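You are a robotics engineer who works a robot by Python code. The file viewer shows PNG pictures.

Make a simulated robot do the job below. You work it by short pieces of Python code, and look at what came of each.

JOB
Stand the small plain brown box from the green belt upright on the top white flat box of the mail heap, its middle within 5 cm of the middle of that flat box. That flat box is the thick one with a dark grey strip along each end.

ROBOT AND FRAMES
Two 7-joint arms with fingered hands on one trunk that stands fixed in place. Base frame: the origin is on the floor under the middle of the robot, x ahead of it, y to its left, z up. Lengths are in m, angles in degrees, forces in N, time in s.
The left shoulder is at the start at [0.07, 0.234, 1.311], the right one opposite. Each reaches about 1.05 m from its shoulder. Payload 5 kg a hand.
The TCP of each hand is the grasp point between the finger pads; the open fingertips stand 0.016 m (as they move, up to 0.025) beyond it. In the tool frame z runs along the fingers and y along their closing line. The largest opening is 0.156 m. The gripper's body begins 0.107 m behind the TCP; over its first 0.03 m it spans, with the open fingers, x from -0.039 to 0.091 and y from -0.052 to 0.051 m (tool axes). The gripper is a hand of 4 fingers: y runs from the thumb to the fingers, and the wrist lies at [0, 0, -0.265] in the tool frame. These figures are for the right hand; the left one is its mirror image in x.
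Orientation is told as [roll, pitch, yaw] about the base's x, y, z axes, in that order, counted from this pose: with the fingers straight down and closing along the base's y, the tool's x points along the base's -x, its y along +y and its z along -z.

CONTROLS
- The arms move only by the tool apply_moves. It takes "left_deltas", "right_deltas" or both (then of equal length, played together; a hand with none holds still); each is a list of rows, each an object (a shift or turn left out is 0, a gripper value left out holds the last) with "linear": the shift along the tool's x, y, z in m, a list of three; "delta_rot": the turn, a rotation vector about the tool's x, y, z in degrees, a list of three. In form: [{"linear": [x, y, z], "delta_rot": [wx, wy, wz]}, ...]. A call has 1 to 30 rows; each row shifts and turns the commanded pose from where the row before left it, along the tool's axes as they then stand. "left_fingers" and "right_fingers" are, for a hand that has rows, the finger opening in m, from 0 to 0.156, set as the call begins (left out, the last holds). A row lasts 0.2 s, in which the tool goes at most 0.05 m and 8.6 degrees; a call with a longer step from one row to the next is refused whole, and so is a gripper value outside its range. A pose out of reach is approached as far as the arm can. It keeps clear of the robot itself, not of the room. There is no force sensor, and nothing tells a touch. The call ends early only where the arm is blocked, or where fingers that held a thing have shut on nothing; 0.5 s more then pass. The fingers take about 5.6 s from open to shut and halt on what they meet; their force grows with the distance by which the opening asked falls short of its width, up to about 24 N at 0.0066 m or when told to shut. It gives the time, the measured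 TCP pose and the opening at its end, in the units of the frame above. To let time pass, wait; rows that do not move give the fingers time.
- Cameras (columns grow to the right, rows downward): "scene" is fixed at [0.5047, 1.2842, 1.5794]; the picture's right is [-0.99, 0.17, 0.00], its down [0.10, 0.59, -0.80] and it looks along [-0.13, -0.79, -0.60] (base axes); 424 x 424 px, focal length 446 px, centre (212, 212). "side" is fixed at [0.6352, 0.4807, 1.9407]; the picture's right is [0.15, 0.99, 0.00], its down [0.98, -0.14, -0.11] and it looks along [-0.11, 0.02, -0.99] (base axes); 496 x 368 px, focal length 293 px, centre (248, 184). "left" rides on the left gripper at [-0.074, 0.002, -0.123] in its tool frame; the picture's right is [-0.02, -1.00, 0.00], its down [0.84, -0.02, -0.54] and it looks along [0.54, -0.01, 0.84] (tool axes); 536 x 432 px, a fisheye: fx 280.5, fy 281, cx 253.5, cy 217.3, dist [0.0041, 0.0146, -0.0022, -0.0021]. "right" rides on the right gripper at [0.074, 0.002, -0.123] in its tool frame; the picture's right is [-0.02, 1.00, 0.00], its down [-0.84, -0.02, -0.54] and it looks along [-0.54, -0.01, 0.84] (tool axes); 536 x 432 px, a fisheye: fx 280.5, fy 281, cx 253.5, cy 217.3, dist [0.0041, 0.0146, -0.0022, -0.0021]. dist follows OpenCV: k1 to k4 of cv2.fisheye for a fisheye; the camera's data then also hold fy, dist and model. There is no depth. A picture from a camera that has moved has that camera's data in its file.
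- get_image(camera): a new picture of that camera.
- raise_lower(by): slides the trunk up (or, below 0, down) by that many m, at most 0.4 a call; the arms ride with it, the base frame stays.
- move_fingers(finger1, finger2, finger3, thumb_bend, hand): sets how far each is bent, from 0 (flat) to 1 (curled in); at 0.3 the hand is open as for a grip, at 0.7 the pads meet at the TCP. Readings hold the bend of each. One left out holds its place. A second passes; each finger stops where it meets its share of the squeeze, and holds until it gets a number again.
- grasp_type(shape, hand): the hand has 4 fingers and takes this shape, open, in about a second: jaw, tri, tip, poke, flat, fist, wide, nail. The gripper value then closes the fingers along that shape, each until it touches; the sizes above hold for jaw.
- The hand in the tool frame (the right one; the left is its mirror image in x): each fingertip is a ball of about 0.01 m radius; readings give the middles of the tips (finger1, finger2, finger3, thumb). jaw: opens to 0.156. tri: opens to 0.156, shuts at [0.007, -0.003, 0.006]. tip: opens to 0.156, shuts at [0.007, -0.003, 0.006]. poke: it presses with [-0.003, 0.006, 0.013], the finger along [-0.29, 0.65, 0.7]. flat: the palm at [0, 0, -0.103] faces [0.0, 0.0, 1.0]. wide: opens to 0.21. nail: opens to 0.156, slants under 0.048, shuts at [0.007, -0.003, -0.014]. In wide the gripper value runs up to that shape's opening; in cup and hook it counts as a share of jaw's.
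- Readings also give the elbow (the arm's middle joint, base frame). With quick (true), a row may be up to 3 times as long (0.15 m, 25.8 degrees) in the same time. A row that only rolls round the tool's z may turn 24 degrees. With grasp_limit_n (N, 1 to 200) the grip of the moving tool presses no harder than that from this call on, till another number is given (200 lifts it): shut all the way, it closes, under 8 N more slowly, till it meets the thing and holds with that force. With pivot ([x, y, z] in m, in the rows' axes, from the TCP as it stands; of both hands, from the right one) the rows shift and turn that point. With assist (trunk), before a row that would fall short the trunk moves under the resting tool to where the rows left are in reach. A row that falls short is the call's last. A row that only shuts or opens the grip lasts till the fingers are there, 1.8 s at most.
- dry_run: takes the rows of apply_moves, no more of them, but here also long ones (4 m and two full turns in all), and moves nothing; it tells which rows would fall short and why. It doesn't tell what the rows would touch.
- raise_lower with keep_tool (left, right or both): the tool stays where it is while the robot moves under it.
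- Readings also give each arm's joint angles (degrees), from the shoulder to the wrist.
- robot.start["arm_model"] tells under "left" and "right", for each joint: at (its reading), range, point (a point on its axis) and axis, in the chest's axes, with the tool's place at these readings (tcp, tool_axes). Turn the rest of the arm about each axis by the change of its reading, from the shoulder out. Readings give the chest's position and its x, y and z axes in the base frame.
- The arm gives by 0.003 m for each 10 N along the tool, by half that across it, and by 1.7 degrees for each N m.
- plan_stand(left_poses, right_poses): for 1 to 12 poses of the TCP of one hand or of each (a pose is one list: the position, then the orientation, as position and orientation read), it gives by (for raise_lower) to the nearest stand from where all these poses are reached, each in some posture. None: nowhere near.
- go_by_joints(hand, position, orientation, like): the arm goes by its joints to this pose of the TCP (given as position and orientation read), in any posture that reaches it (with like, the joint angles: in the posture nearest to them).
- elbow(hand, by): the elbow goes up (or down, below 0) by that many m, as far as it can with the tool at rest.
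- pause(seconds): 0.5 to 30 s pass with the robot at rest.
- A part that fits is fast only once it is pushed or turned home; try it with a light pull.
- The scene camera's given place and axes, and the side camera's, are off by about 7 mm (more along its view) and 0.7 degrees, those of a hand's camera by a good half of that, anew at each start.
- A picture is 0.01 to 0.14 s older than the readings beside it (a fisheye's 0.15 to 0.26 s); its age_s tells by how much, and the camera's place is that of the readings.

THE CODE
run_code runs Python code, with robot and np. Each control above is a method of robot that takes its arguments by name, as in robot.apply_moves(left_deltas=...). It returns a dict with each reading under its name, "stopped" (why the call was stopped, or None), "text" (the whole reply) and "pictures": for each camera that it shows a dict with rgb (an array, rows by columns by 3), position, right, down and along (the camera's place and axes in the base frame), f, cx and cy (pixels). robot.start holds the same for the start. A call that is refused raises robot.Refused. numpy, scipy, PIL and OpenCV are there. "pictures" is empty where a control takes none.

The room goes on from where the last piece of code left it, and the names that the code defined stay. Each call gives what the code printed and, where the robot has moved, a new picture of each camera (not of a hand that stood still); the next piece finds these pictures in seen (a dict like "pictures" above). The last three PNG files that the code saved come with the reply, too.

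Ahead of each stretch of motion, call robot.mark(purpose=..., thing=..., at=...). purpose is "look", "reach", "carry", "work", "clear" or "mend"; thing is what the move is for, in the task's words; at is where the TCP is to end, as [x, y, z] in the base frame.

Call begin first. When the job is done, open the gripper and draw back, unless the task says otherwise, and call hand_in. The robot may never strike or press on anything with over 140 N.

Request:
begin()

```text
The code runs in /workdir/runs/start0.
time_s: 0.0
left_position: [0.0802, 0.6966, 1.0458]
left_orientation: [0.0, 0.0, 0.1]
left_grip_width: 0.1557
left_shape: jaw
left_bend: [0.3, 0.3, 0.3, 0.3]
left_fingertips: [[-0.0219, 0.0877, 0.006], [0.0218, 0.087, 0.0056], [0.0223, -0.0883, 0.0063], [-0.0217, -0.0875, 0.0055]]
left_joint angles: [82.7, 20.8, 90.7, 127.6, 94.2, 95.7, 121.8]
left_elbow: [0.3832, 0.3895, 1.2708]
right_position: [0.615, 0.0501, 1.1316]
right_orientation: [0.1, -0.1, 0.0]
right_grip_width: 0.1558
right_shape: jaw
right_bend: [0.3, 0.3, 0.3, 0.3]
right_fingertips: [[0.0222, 0.0869, 0.006], [-0.0215, 0.0868, 0.0058], [-0.0225, -0.0869, 0.0048], [0.0218, -0.0865, 0.0057]]
right_joint angles: [74.0, 14.6, -61.9, 95.0, 75.3, -114.4, -16.6]
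right_elbow: [0.4065, -0.2946, 1.2302]
trunk travel left (down, up): [-0.697, 0.243]
chest position: [-0.0, 0.0006, 1.3105]
chest axes: [[1.0, -0.0002, -0.0001], [0.0002, 1.0, -0.0002], [0.0001, 0.0002, 1.0]]
at 0 s; pictures: scene, right, left, side
```

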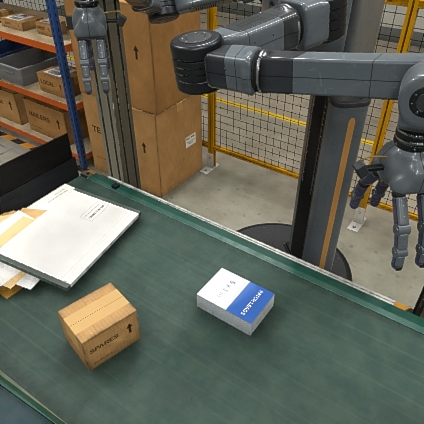

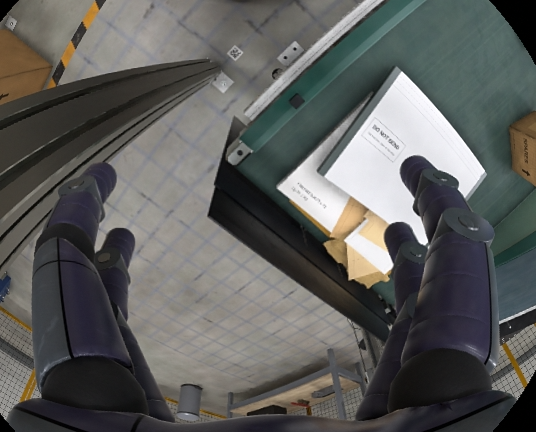

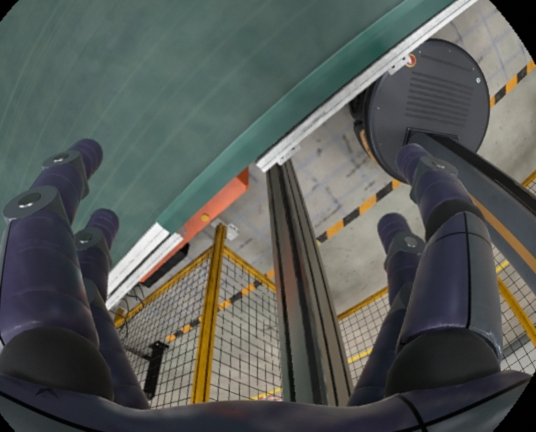

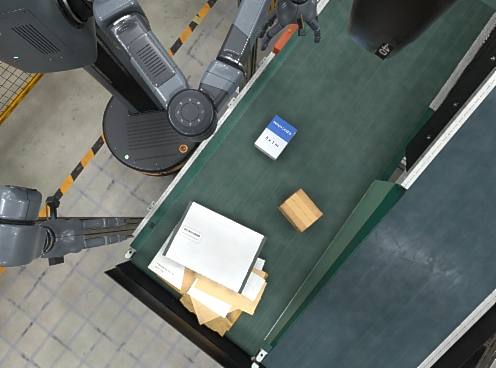

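```python
from PIL import Image
import cv2
P=robot.start['pictures']
for k,v in P.items():
    print(k,{a:b for a,b in v.items() if a!='rgb'})
    Image.fromarray(v['rgb']).save(f'start_{k}.png')
print({k:v for k,v in robot.start.items() if k not in('pictures','text')})
def crop(p,x0,y0,x1,y1,s,name,grid=10):
    im=cv2.resize(p['rgb'][y0:y1,x0:x1],None,fx=s,fy=s,interpolation=cv2.INTER_CUBIC)
    im=im.copy()
    for x in range((x0//grid+1)*grid,x1,grid):
        X=int((x-x0+.5)*s); cv2.line(im,(X,0),(X,8),(255,255,0),1); cv2.putText(im,str(x),(X-12,20),0,.35,(255,255,0),1)
    for y in range((y0//grid+1)*grid,y1,grid):
        Y=int((y-y0+.5)*s); cv2.line(im,(0,Y),(8,Y),(255,255,0),1); cv2.putText(im,str(y),(10,Y+4),0,.35,(255,255,0),1)
    Image.fromarray(im).save(name)
crop(P['scene'],40,270,160,385,8,'a.png')
crop(P['side'],260,170,340,250,12,'b.png')
crop(P['scene'],0,160,170,320,6,'c.png')
```

```text
scene {'position': array([0.5047, 1.2842, 1.5794]), 'right': array([-0.9858,  0.168 ,  0.    ]), 'down': array([ 0.1014,  0.5948, -0.7975]), 'along': array([-0.134 , -0.7861, -0.6034]), 'f': 445.5, 'cx': 212.0, 'cy': 212.0, 'age_s': 0.055}
right {'position': array([0.5416, 0.0517, 1.2554]), 'right': array([ 2.370e-02,  9.997e-01, -2.000e-04]), 'down': array([ 0.8393, -0.0198,  0.5433]), 'along': array([ 0.5432, -0.013 , -0.8395]), 'f': 280.5, 'cx': 253.5, 'cy': 217.3, 'fy': 281.0, 'dist': array([ 0.0041,  0.0146, -0.0022, -0.0021]), 'model': 'fisheye', 'age_s': 0.211}
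left {'position': array([0.153 , 0.6979, 1.1681]), 'right': array([ 2.440e-02, -9.997e-01, -7.000e-04]), 'down': array([-0.8383, -0.0209,  0.5448]), 'along': array([-0.5447, -0.0126, -0.8386]), 'f': 280.5, 'cx': 253.5, 'cy': 217.3, 'fy': 281.0, 'dist': array([ 0.0041,  0.0146, -0.0022, -0.0021]), 'model': 'fisheye', 'age_s': 0.218}
side {'position': array([0.6352, 0.4807, 1.9407]), 'right': array([0.1457, 0.9893, 0.    ]), 'down': array([ 0.983 , -0.1448, -0.1133]), 'along': array([-0.1121,  0.0165, -0.9936]), 'f': 292.7, 'cx': 248.0, 'cy': 184.0, 'age_s': 0.108}
{'stopped': None, 'time_s': 0.0, 'left_position': [0.0802, 0.6966, 1.0458], 'left_orientation': [0.0, 0.0, 0.1], 'left_grip_width': 0.1557, 'left_shape': 'jaw', 'left_bend': [0.3, 0.3, 0.3, 0.3], 'left_fingertips': [[-0.0219, 0.0877, 0.006], [0.0218, 0.087, 0.0056], [0.0223, -0.0883, 0.0063], [-0.0217, -0.0875, 0.0055]], 'left_joint angles': [82.7, 20.8, 90.7, 127.6, 94.2, 95.7, 121.8], 'left_elbow': [0.3832, 0.3895, 1.2708], 'right_position': [0.615, 0.0501, 1.1316], 'right_orientation': [0.1, -0.1, 0.0], 'right_grip_width': 0.1558, 'right_shape': 'jaw', 'right_bend': [0.3, 0.3, 0.3, 0.3], 'right_fingertips': [[0.0222, 0.0869, 0.006], [-0.0215, 0.0868, 0.0058], [-0.0225, -0.0869, 0.0048], [0.0218, -0.0865, 0.0057]], 'right_joint angles': [74.0, 14.6, -61.9, 95.0, 75.3, -114.4, -16.6], 'right_elbow': [0.4065, -0.2946, 1.2302], 'trunk travel left (down, up)': [-0.697, 0.243], 'chest position': [-0.0, 0.0006, 1.3105], 'chest axes': [[1.0, -0.0002, -0.0001], [0.0002, 1.0, -0.0002], [0.0001, 0.0002, 1.0]], 'arm_model': {'left': {'at': [82.71, 20.78, 90.68, 127.61, 94.25, 95.66, 121.79], 'range': [[-66.0, 170.0], [-23.0, 147.0], [-147.0, 147.0], [2.0, 144.0], [-164.0, 164.0], [-115.0, 115.0], [-172.0, 172.0]], 'point':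 [[0.0698, 0.1567, 0.0001], [0.0698, 0.2333, 0.0001], [0.1676, 0.2707, -0.0123], [0.3841, 0.3887, -0.0404], [0.2868, 0.4875, -0.0294], [0.0794, 0.6958, -0.0011], [0.0794, 0.6958, -0.0561]], 'axis': [[0.0, -1.0, -0.0002], [0.1267, -0.0002, 0.9919], [-0.9274, -0.3547, 0.1184], [0.1225, 0.0109, 0.9924], [0.8459, -0.5242, -0.0986], [-0.5268, -0.85, -0.0002], [-0.0001, -0.0002, 1.0]], 'slides': [False, False, False, False, False, False, False], 'tcp': [0.0795, 0.6959, -0.2657], 'tool_axes': [[-1.0, 0.0001, -0.0001], [0.0001, 1.0, 0.0002], [0.0001, 0.0002, -1.0]]}, 'right': {'at': [74.02, 14.58, -61.89, 95.01, 75.28, -114.43, -16.62], 'range': [[-66.0, 170.0], [-23.0, 147.0], [-147.0, 147.0], [2.0, 144.0], [-164.0, 164.0], [-115.0, 115.0], [-172.0, 172.0]], 'point': [[0.0698, -0.1573, 0.0001], [0.0698, -0.2339, 0.0], [0.1679, -0.2604, -0.028], [0.408, -0.2943, -0.0807], [0.4747, -0.1821, -0.0323], [0.6146, 0.0491, 0.0866], [0.6146, 0.0492, 0.0316]], 'axis': [[0.0, -1.0, -0.0002], [-0.2752, 0.0002, -0.9614], [0.9304, -0.2516, -0.2663], [0.1287, -0.4562, 0.8805], [0.2606, 0.8723, 0.4138], [0.9581, -0.2863, 0.0002], [0.0003, 0.0002, -1.0]], 'slides': [False, False, False, False, False, False, False], 'tcp': [0.6147, 0.0492, -0.178], 'tool_axes': [[-1.0, 0.0003, -0.0003], [0.0003, 1.0, 0.0002], [0.0003, 0.0002, -1.0]]}}}
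at 0 s; pictures: a.png, b.png, c.png
```

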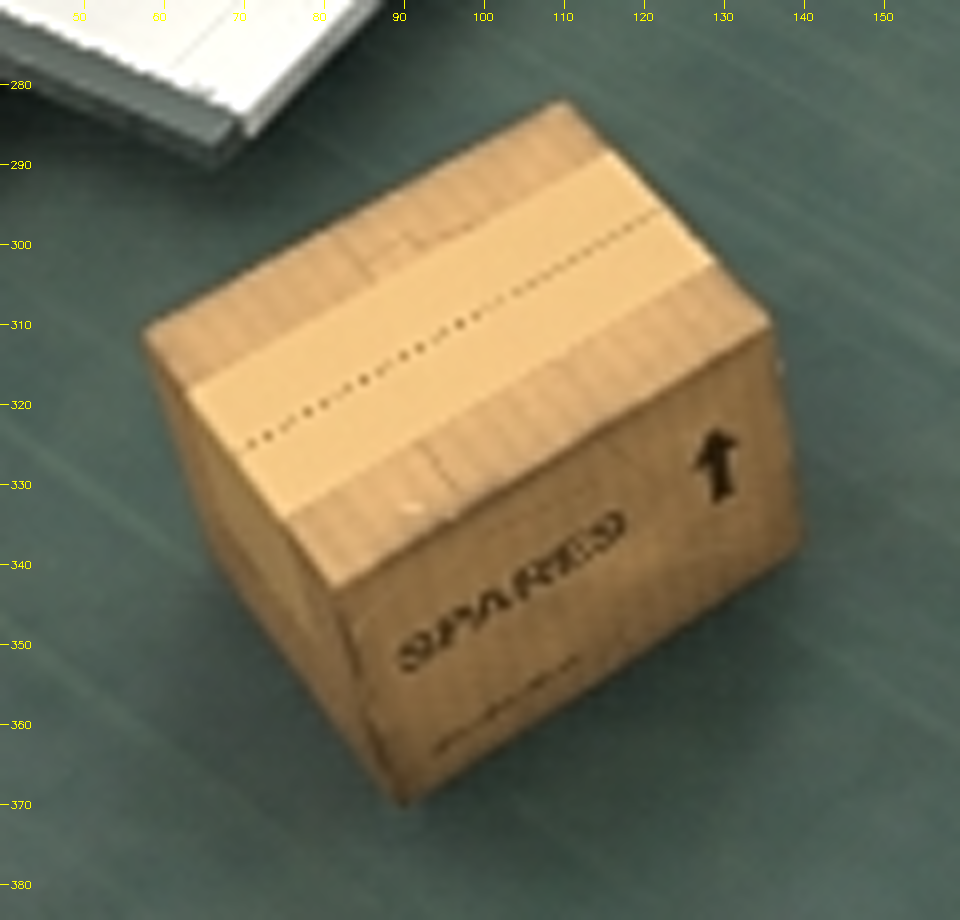

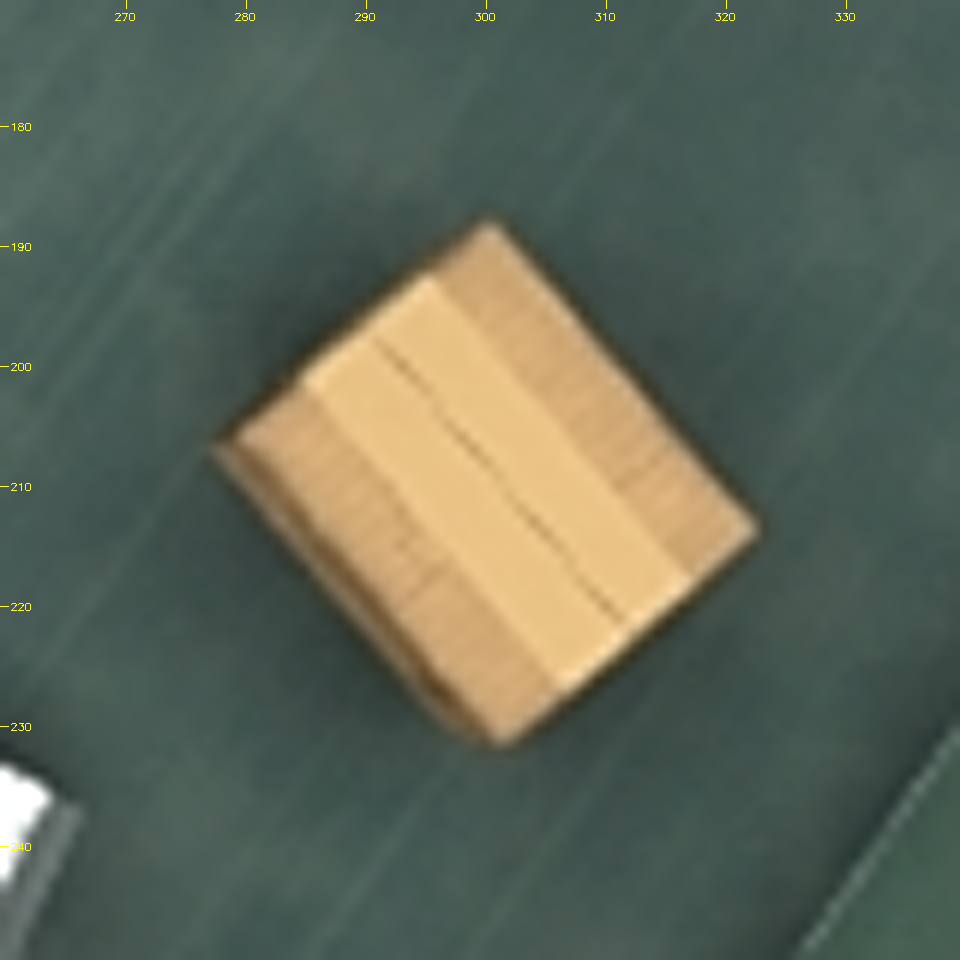

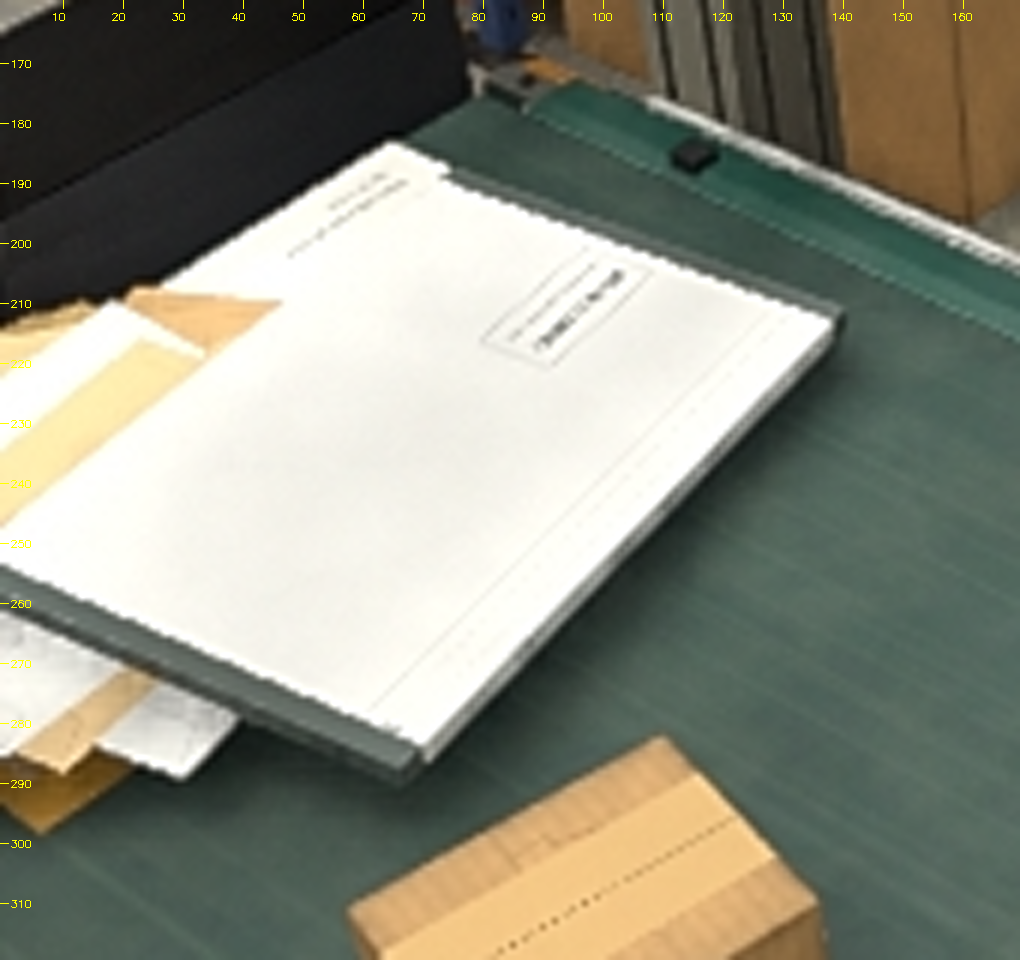

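```python
crop(P['side'],135,185,285,345,6,'a.png')
crop(P['right'],265,50,505,300,4,'b.png')
crop(P['right'],476,95,536,195,10,'c.png')
```

```text
at 0 s; pictures: a.png, b.png, c.png
```

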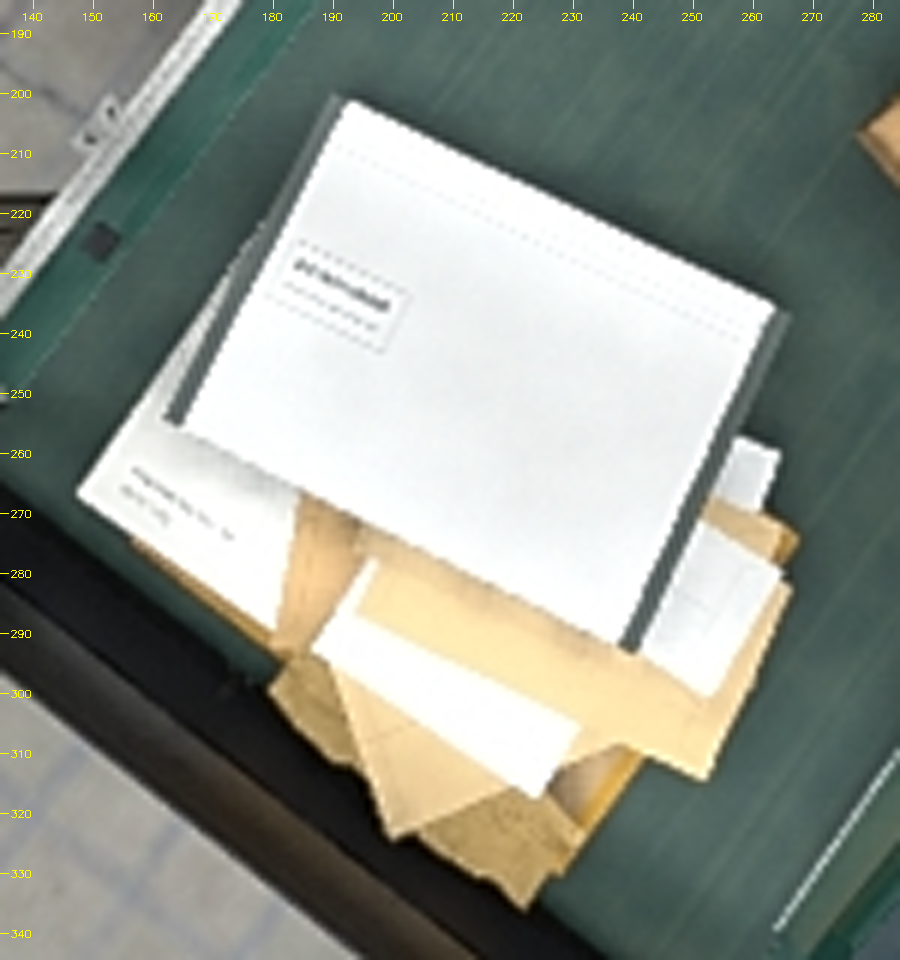

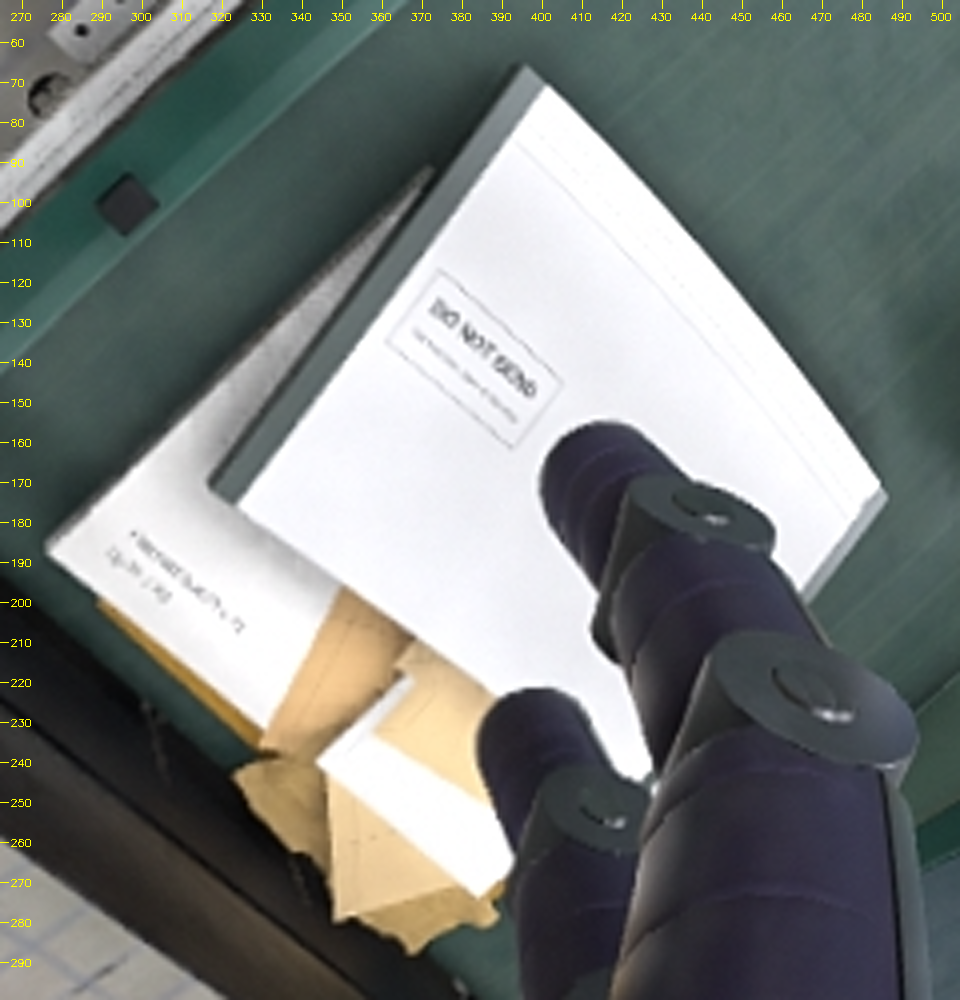

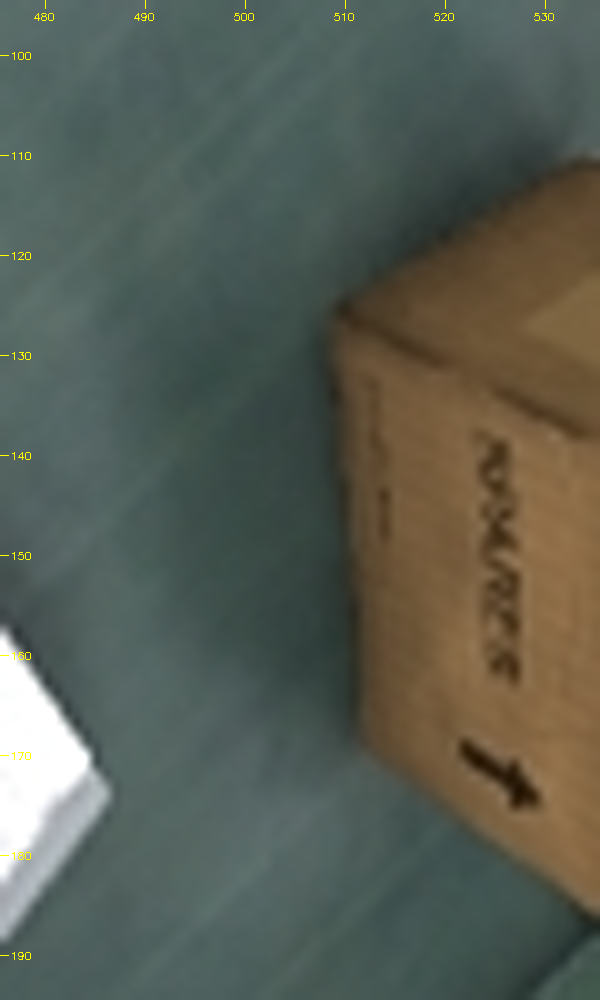

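```python
def ray(p,u,v):
    if p.get('model')=='fisheye':
        K=np.array([[p['f'],0,p['cx']],[0,p['fy'],p['cy']],[0,0,1.]])
        x,y=cv2.fisheye.undistortPoints(np.array([[[u,v]]],float),K,np.array(p['dist'],float))[0,0]
    else:
        x=(u+.5-p['cx'])/p['f']; y=(v+.5-p['cy'])/p['f']
    d=x*p['right']+y*p['down']+p['along']
    return np.array(p['position']),d/np.linalg.norm(d)
def proj(p,X):
    d=np.array(X)-p['position']; c=np.array([d@p['right'],d@p['down'],d@p['along']])
    if p.get('model')=='fisheye':
        r=np.hypot(c[0],c[1]); t=np.arctan2(r,c[2]); k=p['dist']
        td=t*(1+k[0]*t**2+k[1]*t**4+k[2]*t**6+k[3]*t**8)
        return np.array([p['cx']+p['f']*td*c[0]/r,p['cy']+p['fy']*td*c[1]/r])
    return np.array([p['cx']-.5+p['f']*c[0]/c[2],p['cy']-.5+p['f']*c[1]/c[2]])
def tri(obs):
    A=np.zeros((3,3));b=np.zeros(3);rs=[]
    for p,u,v in obs:
        o,d=ray(p,u,v);M=np.eye(3)-np.outer(d,d);A+=M;b+=M@o;rs.append((o,M))
    X=np.linalg.solve(A,b)
    return X,[round(float(np.linalg.norm(M@(X-o))),4) for o,M in rs]
def onz(p,u,v,z):
    o,d=ray(p,u,v);return o+d*(z-o[2])/d[2]
np.set_printoptions(precision=4,suppress=True)
sc,sd,rc=P['scene'],P['side'],P['right']
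top=[]
for a,b in [((109.8,281.7),(279,205.8)),((136.2,309.8),(300.4,187.6)),((81.5,343),(323,213.5)),((57.2,311),(301.2,231.8))]:
    X,e=tri([(sc,*a),(sd,*b)]);print(X,e);top.append(X)
top=np.array(top);print(top.mean(0),[np.linalg.norm(top[i]-top[i-1]) for i in range(4)])
for i in range(4):
    d=top[i]-top[i-1];print(np.degrees(np.arctan2(d[1],d[0])))
# bottom corners
for i,uv in [(1,(140.3,337.5)),(2,(90,370.5)),(3,(66,339))]:
    o,d=ray(sc,*uv);t=((top[i]-o)[:2]@d[:2])/(d[:2]@d[:2]);print('bot',o+t*d)
print('bot',tri([(rc,509,125.5),(sd,277,207)]))
print('flat')
print(tri([(sc,140.3,211),(sd,190.3,200),(rc,395.5,65.5)]))
print(tri([(sc,66.3,287.8),(sd,266.5,236.8),(rc,486.8,173.5)]))
print(tri([(sc,74.5,187),(sd,161.7,254.2),(rc,316.5,171)]))
print('white corners')
print(tri([(sc,138.5,212.5),(sd,192.8,201),(rc,401,70.3)]))
print(tri([(sc,69.5,284.3),(sd,264,235.6),(rc,484.6,170.5)]))
print(tri([(sc,72.5,188.8),(sd,164.3,255.7),(rc,323,175.5)]))
print('label')
print(tri([(sc,108.5,204.5),(sd,184.7,224.5),(rc,374.3,116.7)]))
print(tri([(sc,80,216.3),(sd,198.2,243.3),(rc,392.7,161.5)]))
```

```text
[0.6091 0.5971 0.8933] [0.0037, 0.0037]
[0.5563 0.6836 0.8937] [0.0032, 0.0032]
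[0.6585 0.7469 0.8955] [0.0041, 0.0041]
[0.7108 0.66   0.8933] [0.004, 0.004]
[0.6336 0.6719 0.8939] [np.float64(0.11955428096009828), np.float64(0.10134252323894706), np.float64(0.12023872686708682), np.float64(0.10149583744287025)]
-148.28125911610067
121.39627588115164
31.777707018083323
-58.98239366727025
bot [0.5534 0.6834 0.8069]
bot [0.6534 0.7455 0.8074]
bot [0.707  0.6588 0.8039]
bot (array([0.6138, 0.5996, 0.8017]), [0.0004, 0.0004])
flat
(array([0.539 , 0.2731, 0.8291]), [0.0053, 0.0024, 0.0039])
(array([0.7165, 0.5377, 0.8306]), [0.0049, 0.0033, 0.0028])
(array([0.7205, 0.149 , 0.8483]), [0.0026, 0.0035, 0.0012])
white corners
(array([0.5446, 0.2825, 0.8316]), [0.0058, 0.0022, 0.0046])
(array([0.7105, 0.5284, 0.8305]), [0.0053, 0.0041, 0.003])
(array([0.7265, 0.1593, 0.8503]), [0.0037, 0.0038, 0.0001])
label
(array([0.6258, 0.2413, 0.8387]), [0.0058, 0.0047, 0.0031])
(array([0.7007, 0.285 , 0.8415]), [0.0054, 0.0042, 0.0016])
at 0 s; pictures: none, as the robot has not moved
```

```python
crop(P['side'],230,0,496,200,4,'a.png',20)
crop(P['scene'],150,0,424,290,3,'b.png',20)
crop(P['scene'],50,0,150,110,8,'c.png',20)
for z in (1.2,1.3,1.4,1.45,1.5,1.6):
    X=onz(sd,385,57,z);print(X,proj(sc,X))
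```

```text
[0.2678 0.9071 1.2   ] [347.5558 254.8946]
[0.3174 0.8495 1.3   ] [304.346  165.9829]
[0.367 0.792 1.4  ] [257.48    69.5479]
[0.3918 0.7632 1.45  ] [232.5278  18.2043]
[0.4166 0.7344 1.5   ] [206.4732 -35.4074]
[0.4662 0.6768 1.6   ] [ 150.7515 -150.0645]
at 0 s; pictures: a.png, b.png, c.png
```

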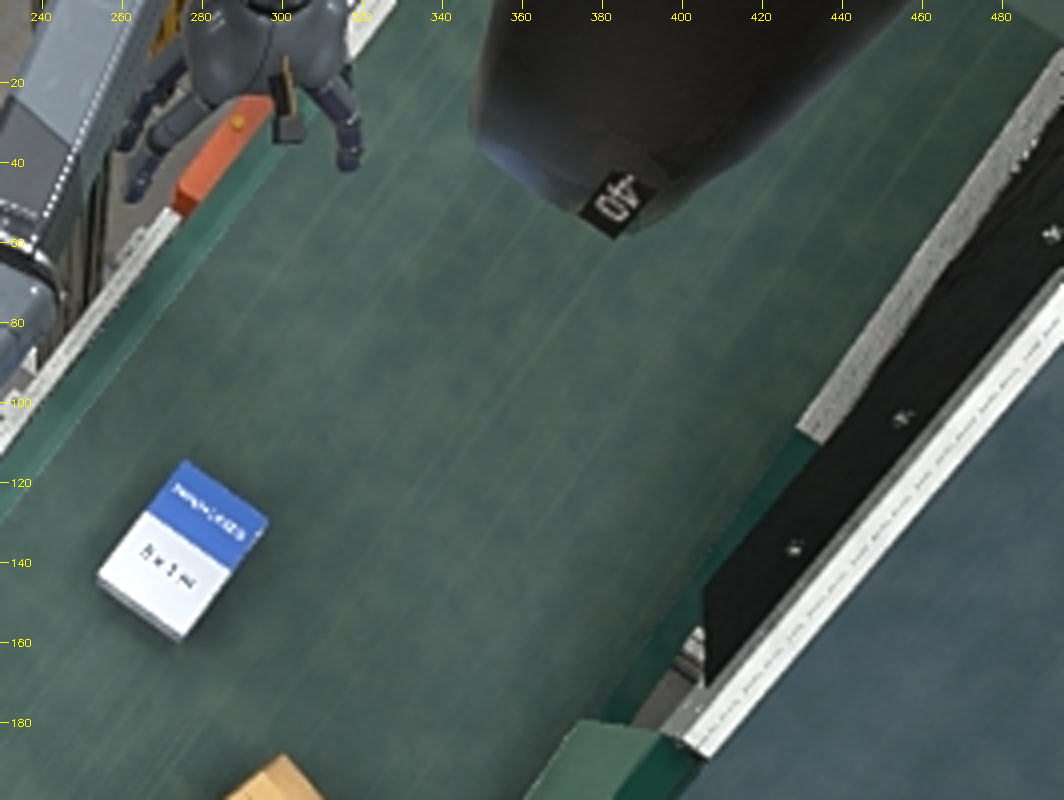

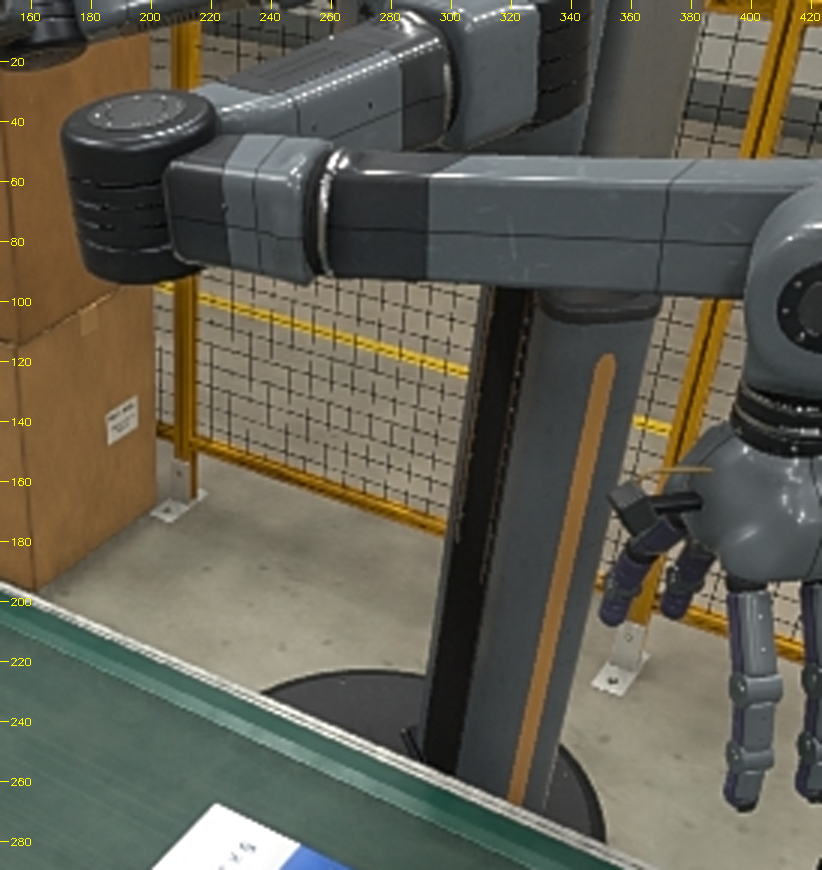

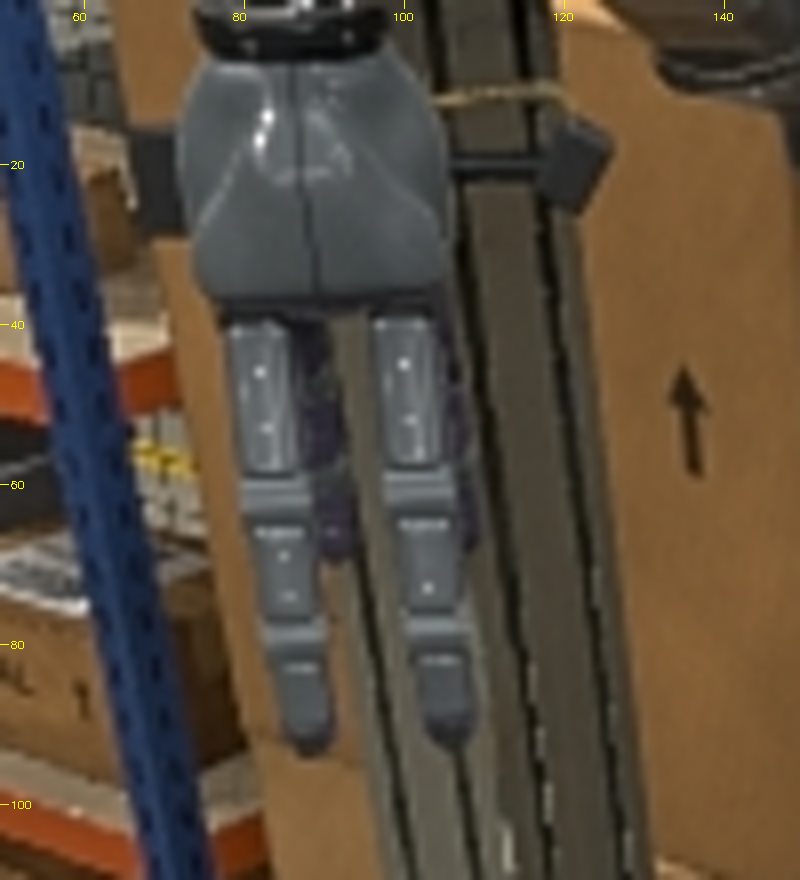

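```python
from scipy.spatial.transform import Rotation as Rot, Slerp
R0=np.diag([-1.,1,-1])
def Rof(rpy): return Rot.from_euler('xyz',rpy,degrees=True).as_matrix()@R0
def rpyof(R): return Rot.from_matrix(R@R0.T).as_euler('xyz',degrees=True)
def rows_from(poses):
    out=[]
    for (p,R),(q,S) in zip(poses[:-1],poses[1:]):
        out.append({'linear':(R.T@(np.array(q)-p)).tolist(),'delta_rot':Rot.from_matrix(R.T@S).as_rotvec(degrees=True).tolist()})
    return out
cur=(np.array(robot.start['left_position']),Rof(robot.start['left_orientation']))
Rg=Rof([0,0,31.5])
way=[cur,(np.array([.634,.672,.96]),Rg),(np.array([.634,.672,.86]),Rg),(np.array([.634,.672,.97]),Rg),(np.array([.725,.34,.97]),Rg),(np.array([.725,.34,.9]),Rg)]
for n in (2,3,6):
    r=robot.dry_run(left_deltas=rows_from(way[:n]));print(r['text'])
print({k:v for k,v in r.items() if k!='text'})
```

```text
left hand would fall short: row 1 (row 1: joint 7 at its end (1 is at the shoulder); short by 0.282 m and 16.0 degrees; another posture of the arm reaches the last pose; with assist the robot looks for a place from which the rows are in reach)
left fingertips at the last pose, as now bent (base frame): [[0.606, 0.757, 0.953], [0.569, 0.734, 0.953], [0.66, 0.584, 0.953], [0.698, 0.607, 0.953]]
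left hand would fall short: row 1, 2 (row 1: joint 7 at its end (1 is at the shoulder); short by 0.282 m and 16.0 degrees; another posture of the arm reaches the last pose; with assist the robot looks for a place from which the rows are in reach)
left fingertips at the last pose, as now bent (base frame): [[0.606, 0.757, 0.853], [0.569, 0.734, 0.853], [0.66, 0.584, 0.853], [0.698, 0.607, 0.853]]
left hand would fall short: row 1, 2, 3, 4, 5 (row 1: joint 7 at its end (1 is at the shoulder); short by 0.282 m and 16.0 degrees; another posture of the arm reaches the last pose; with assist the robot looks for a place from which the rows are in reach)
left fingertips at the last pose, as now bent (base frame): [[0.697, 0.425, 0.893], [0.659, 0.402, 0.893], [0.751, 0.252, 0.893], [0.788, 0.275, 0.893]]
{'stopped': None, 'left hand would fall short': 'row 1, 2, 3, 4, 5 (row 1: joint 7 at its end (1 is at the shoulder); short by 0.282 m and 16.0 degrees; another posture of the arm reaches the last pose; with assist the robot looks for a place from which the rows are in reach)', 'left fingertips at the last pose, as now bent (base frame)': [[0.697, 0.425, 0.893], [0.659, 0.402, 0.893], [0.751, 0.252, 0.893], [0.788, 0.275, 0.893]], 'pictures': {}}
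at 0 s; pictures: scene, side
```

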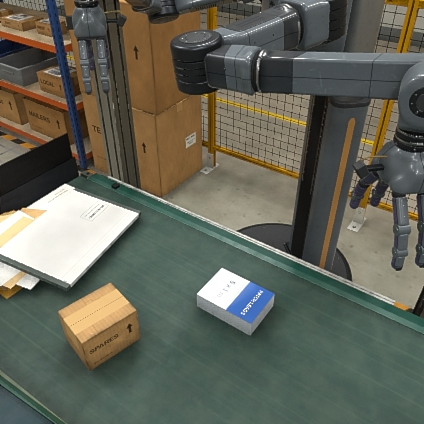

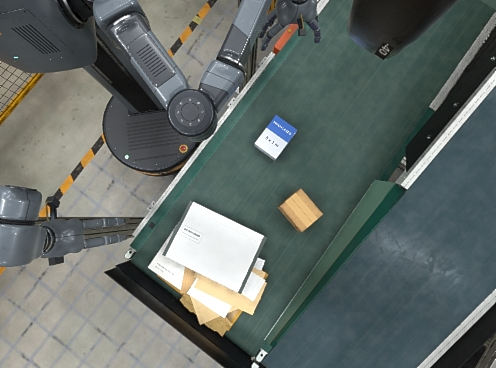

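```python
for yaw in (-58.5,-148.5):
    Rg=Rof([0,0,yaw])
    way=[cur,(np.array([.634,.672,.96]),Rg),(np.array([.634,.672,.86]),Rg),(np.array([.634,.672,.97]),Rg),(np.array([.725,.34,.97]),Rg),(np.array([.725,.34,.9]),Rg),(np.array([.725,.34,1.03]),Rg)]
    r=robot.dry_run(left_deltas=rows_from(way));print(yaw,r['text'])
```

```text
-58.5 every row is in reach
left fingertips at the last pose, as now bent (base frame): [[0.81, 0.365, 1.023], [0.787, 0.403, 1.023], [0.637, 0.311, 1.023], [0.66, 0.274, 1.023]]
-148.5 every row is in reach
left fingertips at the last pose, as now bent (base frame): [[0.751, 0.252, 1.023], [0.788, 0.275, 1.023], [0.697, 0.425, 1.023], [0.659, 0.402, 1.023]]
at 0 s; pictures: scene, side
```

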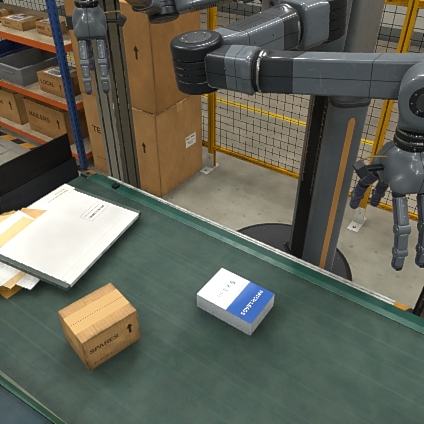

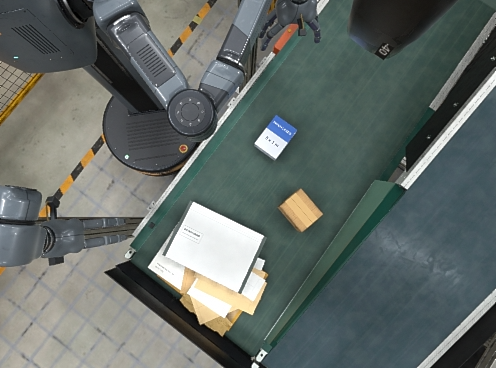

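```python
def ease(n,a=2):
    w=np.array([min(1,(i+1)/(a+1),(n-i)/(a+1)) for i in range(n)]);return np.r_[0,np.cumsum(w)]/w.sum()
def path(ctrl,Ra,Rb,n,a=2):
    from math import comb
    ctrl=np.array(ctrl,float);m=len(ctrl)-1;t=np.linspace(0,1,400)
    B=sum(comb(m,k)*((1-t)**(m-k)*t**k)[:,None]*ctrl[k] for k in range(m+1))
    L=np.r_[0,np.cumsum(np.linalg.norm(np.diff(B,axis=0),axis=1))];L/=L[-1]
    s=ease(n,a);sl=Slerp([0,1],Rot.from_matrix([Ra,Rb]))
    return [(np.array([np.interp(x,L,B[:,k]) for k in range(3)]),sl(min(1,x)).as_matrix()) for x in s]
def chk(rows): print(len(rows),max(np.linalg.norm(r['linear']) for r in rows),max(np.linalg.norm(r['delta_rot']) for r in rows))
Rg=Rof([0,0,-148.5]);goal=[.633,.671,.955]
ps=path([cur[0],[.55,.675,1.02],goal],cur[1],Rg,20);rows=rows_from(ps);chk(rows)
d=robot.dry_run(left_deltas=rows);print(d['text'])
if 'every row' in d['text']:
    robot.mark(purpose='reach',thing='small plain brown box',at=goal)
    r=robot.apply_moves(left_deltas=rows,left_fingers=0.156);print(r['text']);cmd=ps[-1]
```

```text
20 0.03138771886165346 8.255555555555583
every row is in reach
left fingertips at the last pose, as now bent (base frame): [[0.659, 0.583, 0.948], [0.697, 0.605, 0.948], [0.605, 0.756, 0.948], [0.568, 0.733, 0.948]]
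time_s: 4.5
left_position: [0.6318, 0.6702, 0.9529]
left_orientation: [0.0, -0.2, -148.6]
left_grip_width: 0.1557
left_shape: jaw
left_bend: [0.3, 0.3, 0.3, 0.3]
left_fingertips: [[-0.0219, 0.0877, 0.006], [0.0218, 0.087, 0.0056], [0.0223, -0.0883, 0.0063], [-0.0217, -0.0875, 0.0055]]
left_joint angles: [78.3, 5.0, 88.7, 67.5, 101.6, 87.7, 48.7]
left_elbow: [0.41, 0.2968, 1.243]
right_position: [0.6153, 0.0503, 1.1313]
right_orientation: [0.1, -0.1, 0.0]
right_grip_width: 0.1558
right_shape: jaw
right_bend: [0.3, 0.3, 0.3, 0.3]
right_fingertips: [[0.0222, 0.0869, 0.006], [-0.0215, 0.0868, 0.0058], [-0.0225, -0.0869, 0.0048], [0.0218, -0.0865, 0.0057]]
right_joint angles: [74.0, 14.6, -62.0, 95.0, 75.2, -114.4, -16.7]
right_elbow: [0.4048, -0.2933, 1.229]
left joints allow a turn about the tool's z of: [230.0, -120.0]
trunk travel left (down, up): [-0.697, 0.243]
chest position: [-0.0005, -0.0004, 1.311]
chest axes: [[1.0, 0.0, -0.0002], [0.0, 1.0, -0.0001], [0.0002, 0.0001, 1.0]]
at 5 s; pictures: scene, left, side
```

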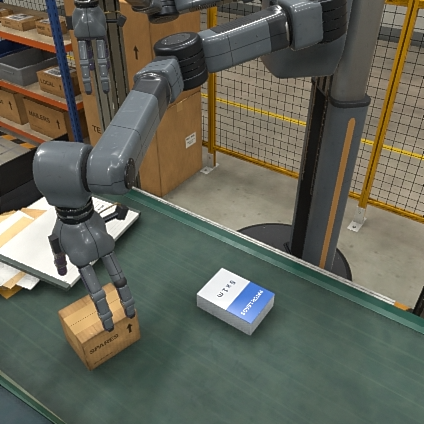

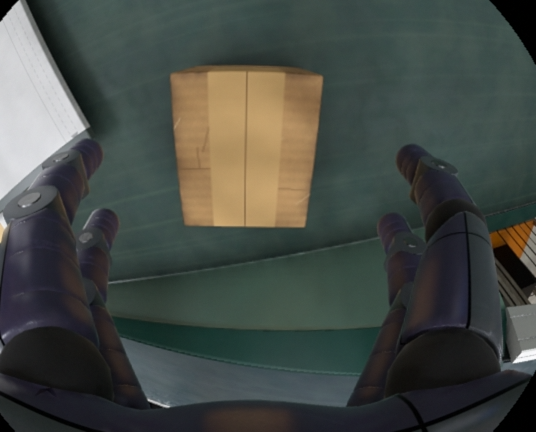

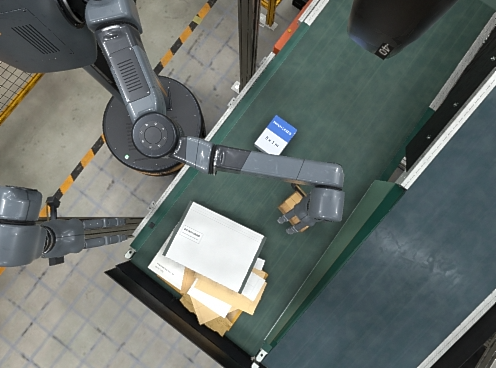

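```python
g=robot.get_image(camera='left');L1=g['pictures']['left'];S1=seen['scene'];D1=seen['side']
print({a:b for a,b in L1.items() if a!='rgb'});print(g['text'][:200])
crop(L1,155,55,340,240,5,'a.png')
crop(L1,0,0,130,240,4,'b.png')
crop(S1,35,235,165,380,7,'c.png')
pp=np.array(r['left_position']);RR=Rof(r['left_orientation'])
for t in r['left_fingertips']:
    X=pp+RR@np.array(t);print(X,proj(S1,X),proj(L1,X),proj(D1,X))
```

```text
{'position': array([0.5696, 0.6293, 1.075 ]), 'right': array([-0.5409,  0.8411,  0.0007]), 'down': array([0.706 , 0.4536, 0.5438]), 'along': array([ 0.4571,  0.2947, -0.8392]), 'f': 280.5, 'cx': 253.5, 'cy': 217.3, 'fy': 281.0, 'dist': array([ 0.0041,  0.0146, -0.0022, -0.0021]), 'model': 'fisheye', 'age_s': 0.228}
taken
[0.6588 0.5839 0.947 ] [ 79.7528 262.068 ] [ 94.5992 167.1682] [278.8209 219.3517]
[0.6957 0.6073 0.9472] [ 59.9726 272.1572] [112.7174 232.847 ] [287.439 229.299]
[0.6048 0.7572 0.9465] [104.9403 326.1235] [393.9698 237.9836] [326.596 196.061]
[0.5677 0.7336 0.9475] [126.0261 312.5914] [414.0762 174.8207] [317.9412 186.2957]
at 5 s; pictures: a.png, b.png, c.png
```

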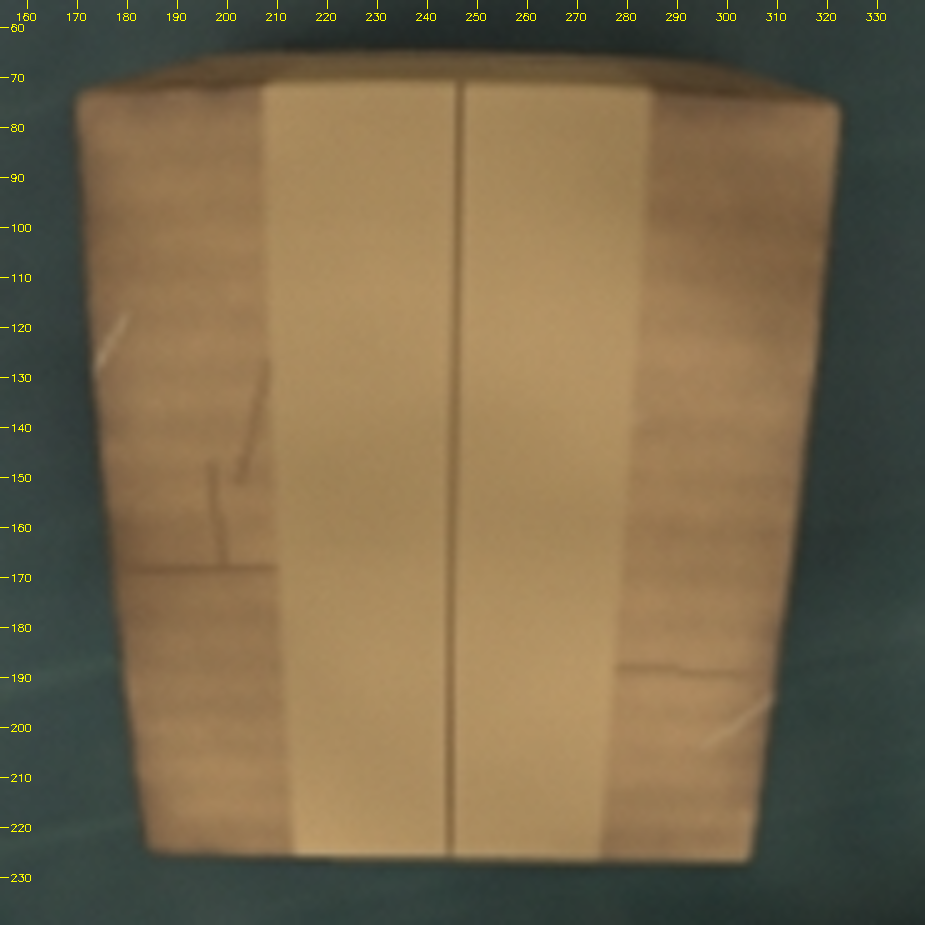

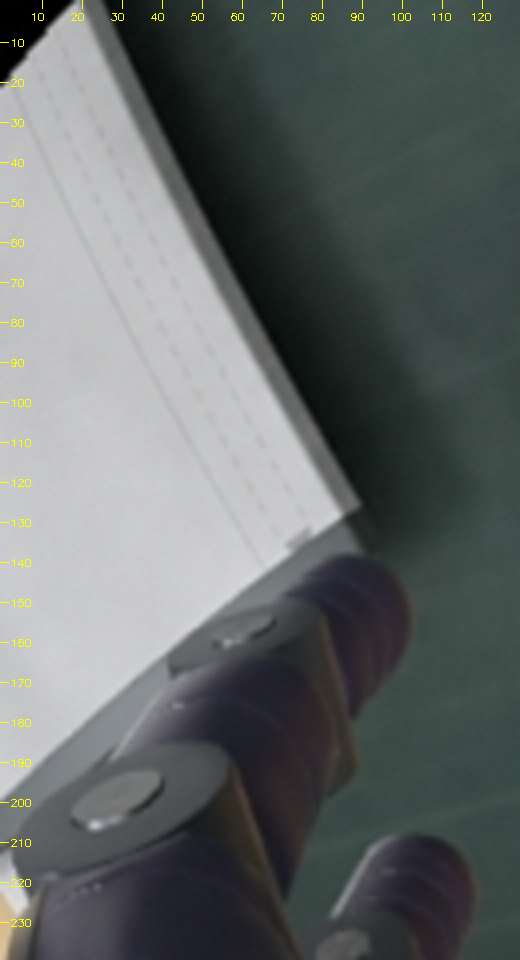

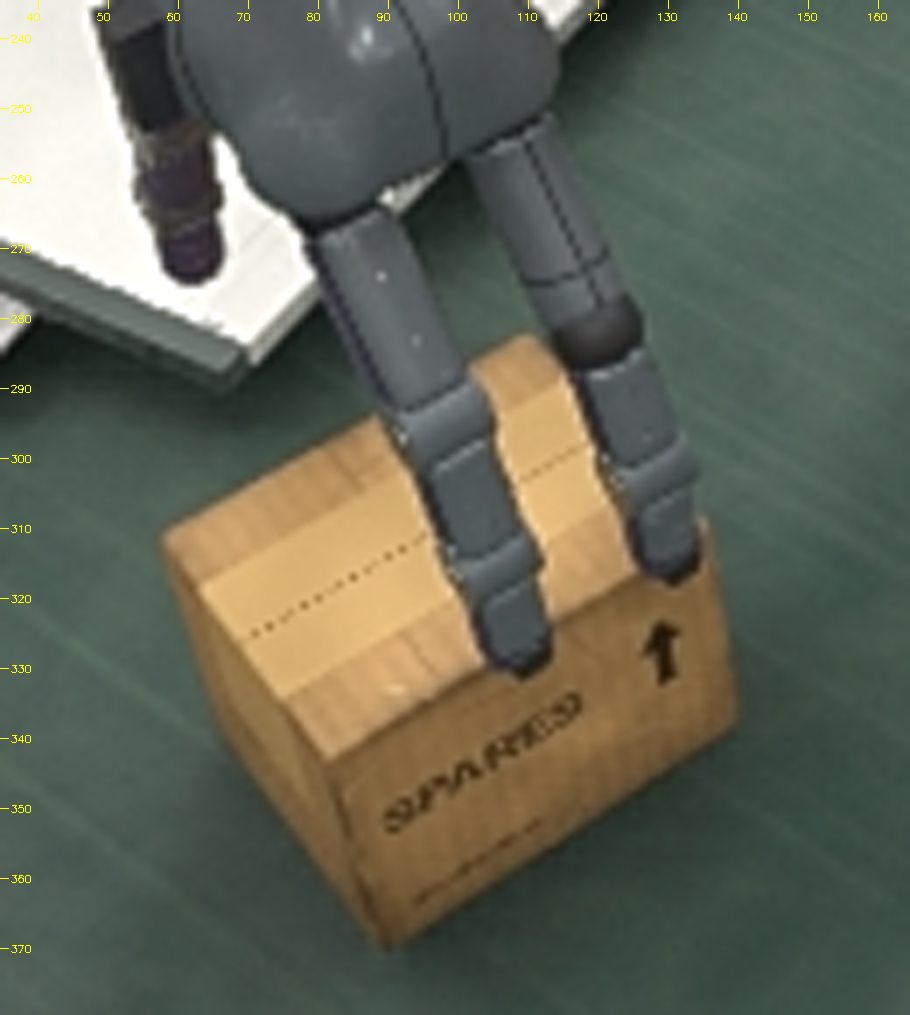

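```python
from scipy.optimize import least_squares
def adj(p,x):
    q=dict(p);A=np.array([p['right'],p['down'],p['along']]).T
    q['position']=p['position']+A@x[:3];B=A@Rot.from_rotvec(x[3:6]).as_matrix()
    q['right'],q['down'],q['along']=B.T;return q
tipsL=[pp+RR@np.array(t) for t in r['left_fingertips']]
st=robot.start
tipsL0=[np.array(st['left_position'])+Rof(st['left_orientation'])@np.array(t) for t in st['left_fingertips']]
tipsR0=[np.array(st['right_position'])+Rof(st['right_orientation'])@np.array(t) for t in st['right_fingertips']]
print([proj(sc,t) for t in tipsL0],[proj(sc,t) for t in tipsR0],[proj(sd,t) for t in tipsL0],[proj(rc,t) for t in tipsR0])
def boxpts(b):
    cx,cy,zt,yaw,l,w,h=b;e=np.array([np.cos(yaw),np.sin(yaw),0]);f=np.array([-e[1],e[0],0]);c=np.array([cx,cy,zt])
    T=[c-e*l/2-f*w/2,c-e*l/2+f*w/2,c+e*l/2+f*w/2,c+e*l/2-f*w/2]
    return T+[t-[0,0,h] for t in T]
def flatpts(q):
    c=q[:3];A=Rot.from_euler('xyz',q[3:6]).as_matrix();l,w,lw=q[6:9]
    return [c+A@np.array([sx*L/2,sy*w/2,0]) for L in (l,lw) for sx,sy in((-1,1),(1,1),(1,-1),(-1,-1))]
def res(x):
    c=[adj(p,x[6*i:6*i+6]) for i,p in enumerate((sc,sd,rc,L1))];B=boxpts(x[24:31]);F=flatpts(x[31:40]);o=[]
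    def ob(i,X,uv,s=.6): o.extend((proj(c[i],X)-uv)/s)
    for k,uv in {0:(109.8,281.7),1:(136.2,309.8),2:(81.5,343),3:(57.2,311),5:(140.3,337.5),6:(90,370.7),7:(66,339)}.items(): ob(0,B[k],uv,.6 if k<4 else 1.2)
    for k,uv in enumerate([(279,205.8),(300.4,187.6),(323,213.5),(301.2,231.8)]): ob(1,B[k],uv)
    for k,uv in enumerate([(169.8,73.5),(323,75.3),(305,227),(184,225)]): ob(3,B[k],uv,1)
    ob(2,B[4],(508.7,125.3),1.2);ob(2,B[7],(511.5,169),1.2)
    for k,uv in {0:(140.3,211),1:(66.3,287.8),3:(74.5,187),4:(138.5,212.5),5:(69.5,284.3),7:(72.5,188.8)}.items(): ob(0,F[k],uv,.8)
    for k,uv in {0:(190.3,200),1:(266.5,236.8),2:(240.3,293.3),3:(161.7,254.2),4:(192.8,201),5:(264,235.6),6:(237.6,292),7:(164.3,255.7)}.items(): ob(1,F[k],uv)
    for k,uv in {0:(395.5,65.5),1:(486.8,173.5),3:(316.5,171),4:(401,70.3),5:(484.6,170.5),7:(323,175.5)}.items(): ob(2,F[k],uv,.8)
    ob(3,F[5],(85.5,128.3),1)
    for k,uv in enumerate([(85.5,155),(103,224),(393,228),(413.5,161)]): ob(3,tipsL[k],uv,2.5)
    for k,uv in {1:(61.8,270.7),2:(108.3,326.3),3:(130,313.2)}.items(): ob(0,tipsL[k],uv,1)
    ob(0,tipsL0[0],(397,264.5),1);ob(0,tipsR0[0],(105.5,90),1);ob(0,tipsR0[1],(88,91),1)
    for k,uv in enumerate([(417,172),(399,237),(120,243),(100,179)]): ob(2,tipsR0[k],uv,2.5)
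    for i in range(4):
        s=1 if i<2 else .6
        o.extend(x[6*i:6*i+3]/(np.array([.005,.005,.008])*s));o.extend(x[6*i+3:6*i+6]/(np.radians(.5)*s))
    return np.array(o)
x0=np.r_[np.zeros(24),.634,.672,.894,np.radians(31.5),.12,.1,.09,.7185,.343,.84,0,0,np.radians(56),.32,.22,.3]
sol=least_squares(res,x0);X=sol.x
print('rms',np.sqrt(np.mean(sol.fun**2)),np.abs(sol.fun).max());print(X[:24].reshape(4,6))
print('box',X[24:31],np.degrees(X[27]));print('flat',X[31:40],np.degrees(X[34:37]));print(np.array(flatpts(X[31:40]))[:4])
print('sd',np.sqrt(np.diag(np.linalg.inv(sol.jac.T@sol.jac)))[24:])
```

```text
[array([392.0386, 264.6563]), array([415.1654, 261.2498]), array([370.2439, 203.3535]), array([350.313 , 205.4176])] [array([104.4705,  92.216 ]), array([87.3387, 93.201 ]), array([90.002 , 69.9027]), array([105.5704,  69.3885])] [array([315.4041,  41.3818]), array([312.9226,  29.0264]), array([260.3082,  36.3647]), array([262.6118,  48.6542])] [array([411.5303, 163.933 ]), array([394.6823, 229.69  ]), array([115.8413, 237.0155]), array([ 96.8924, 171.3995])]
rms 0.5088047798631576 1.8233583722079838
[[-0.0075 -0.0039  0.0061 -0.0073  0.0016  0.0007]
 [-0.0008  0.0005  0.0097  0.0007 -0.0027  0.0014]
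 [-0.0029 -0.004  -0.0003 -0.0016  0.0007  0.0002]
 [ 0.0026  0.0055  0.0042 -0.0023  0.0022  0.0011]]
box [0.6356 0.6683 0.8894 0.5486 0.1186 0.0991 0.0891] 31.432169063671733
flat [ 0.7188  0.3416  0.8347 -0.0767 -0.0087  0.9766  0.3188  0.2204  0.2952] [-4.3954 -0.5012 55.9547]
[[0.5385 0.2711 0.8248]
 [0.717  0.5353 0.8276]
 [0.899  0.4121 0.8445]
 [0.7205 0.148  0.8417]]
sd [0.0007 0.0008 0.0012 0.0048 0.0008 0.0008 0.0021 0.0011 0.0011 0.0016
 0.0102 0.0066 0.0036 0.0015 0.0011 0.0013]
at 5 s; pictures: none, as the robot has not moved
```

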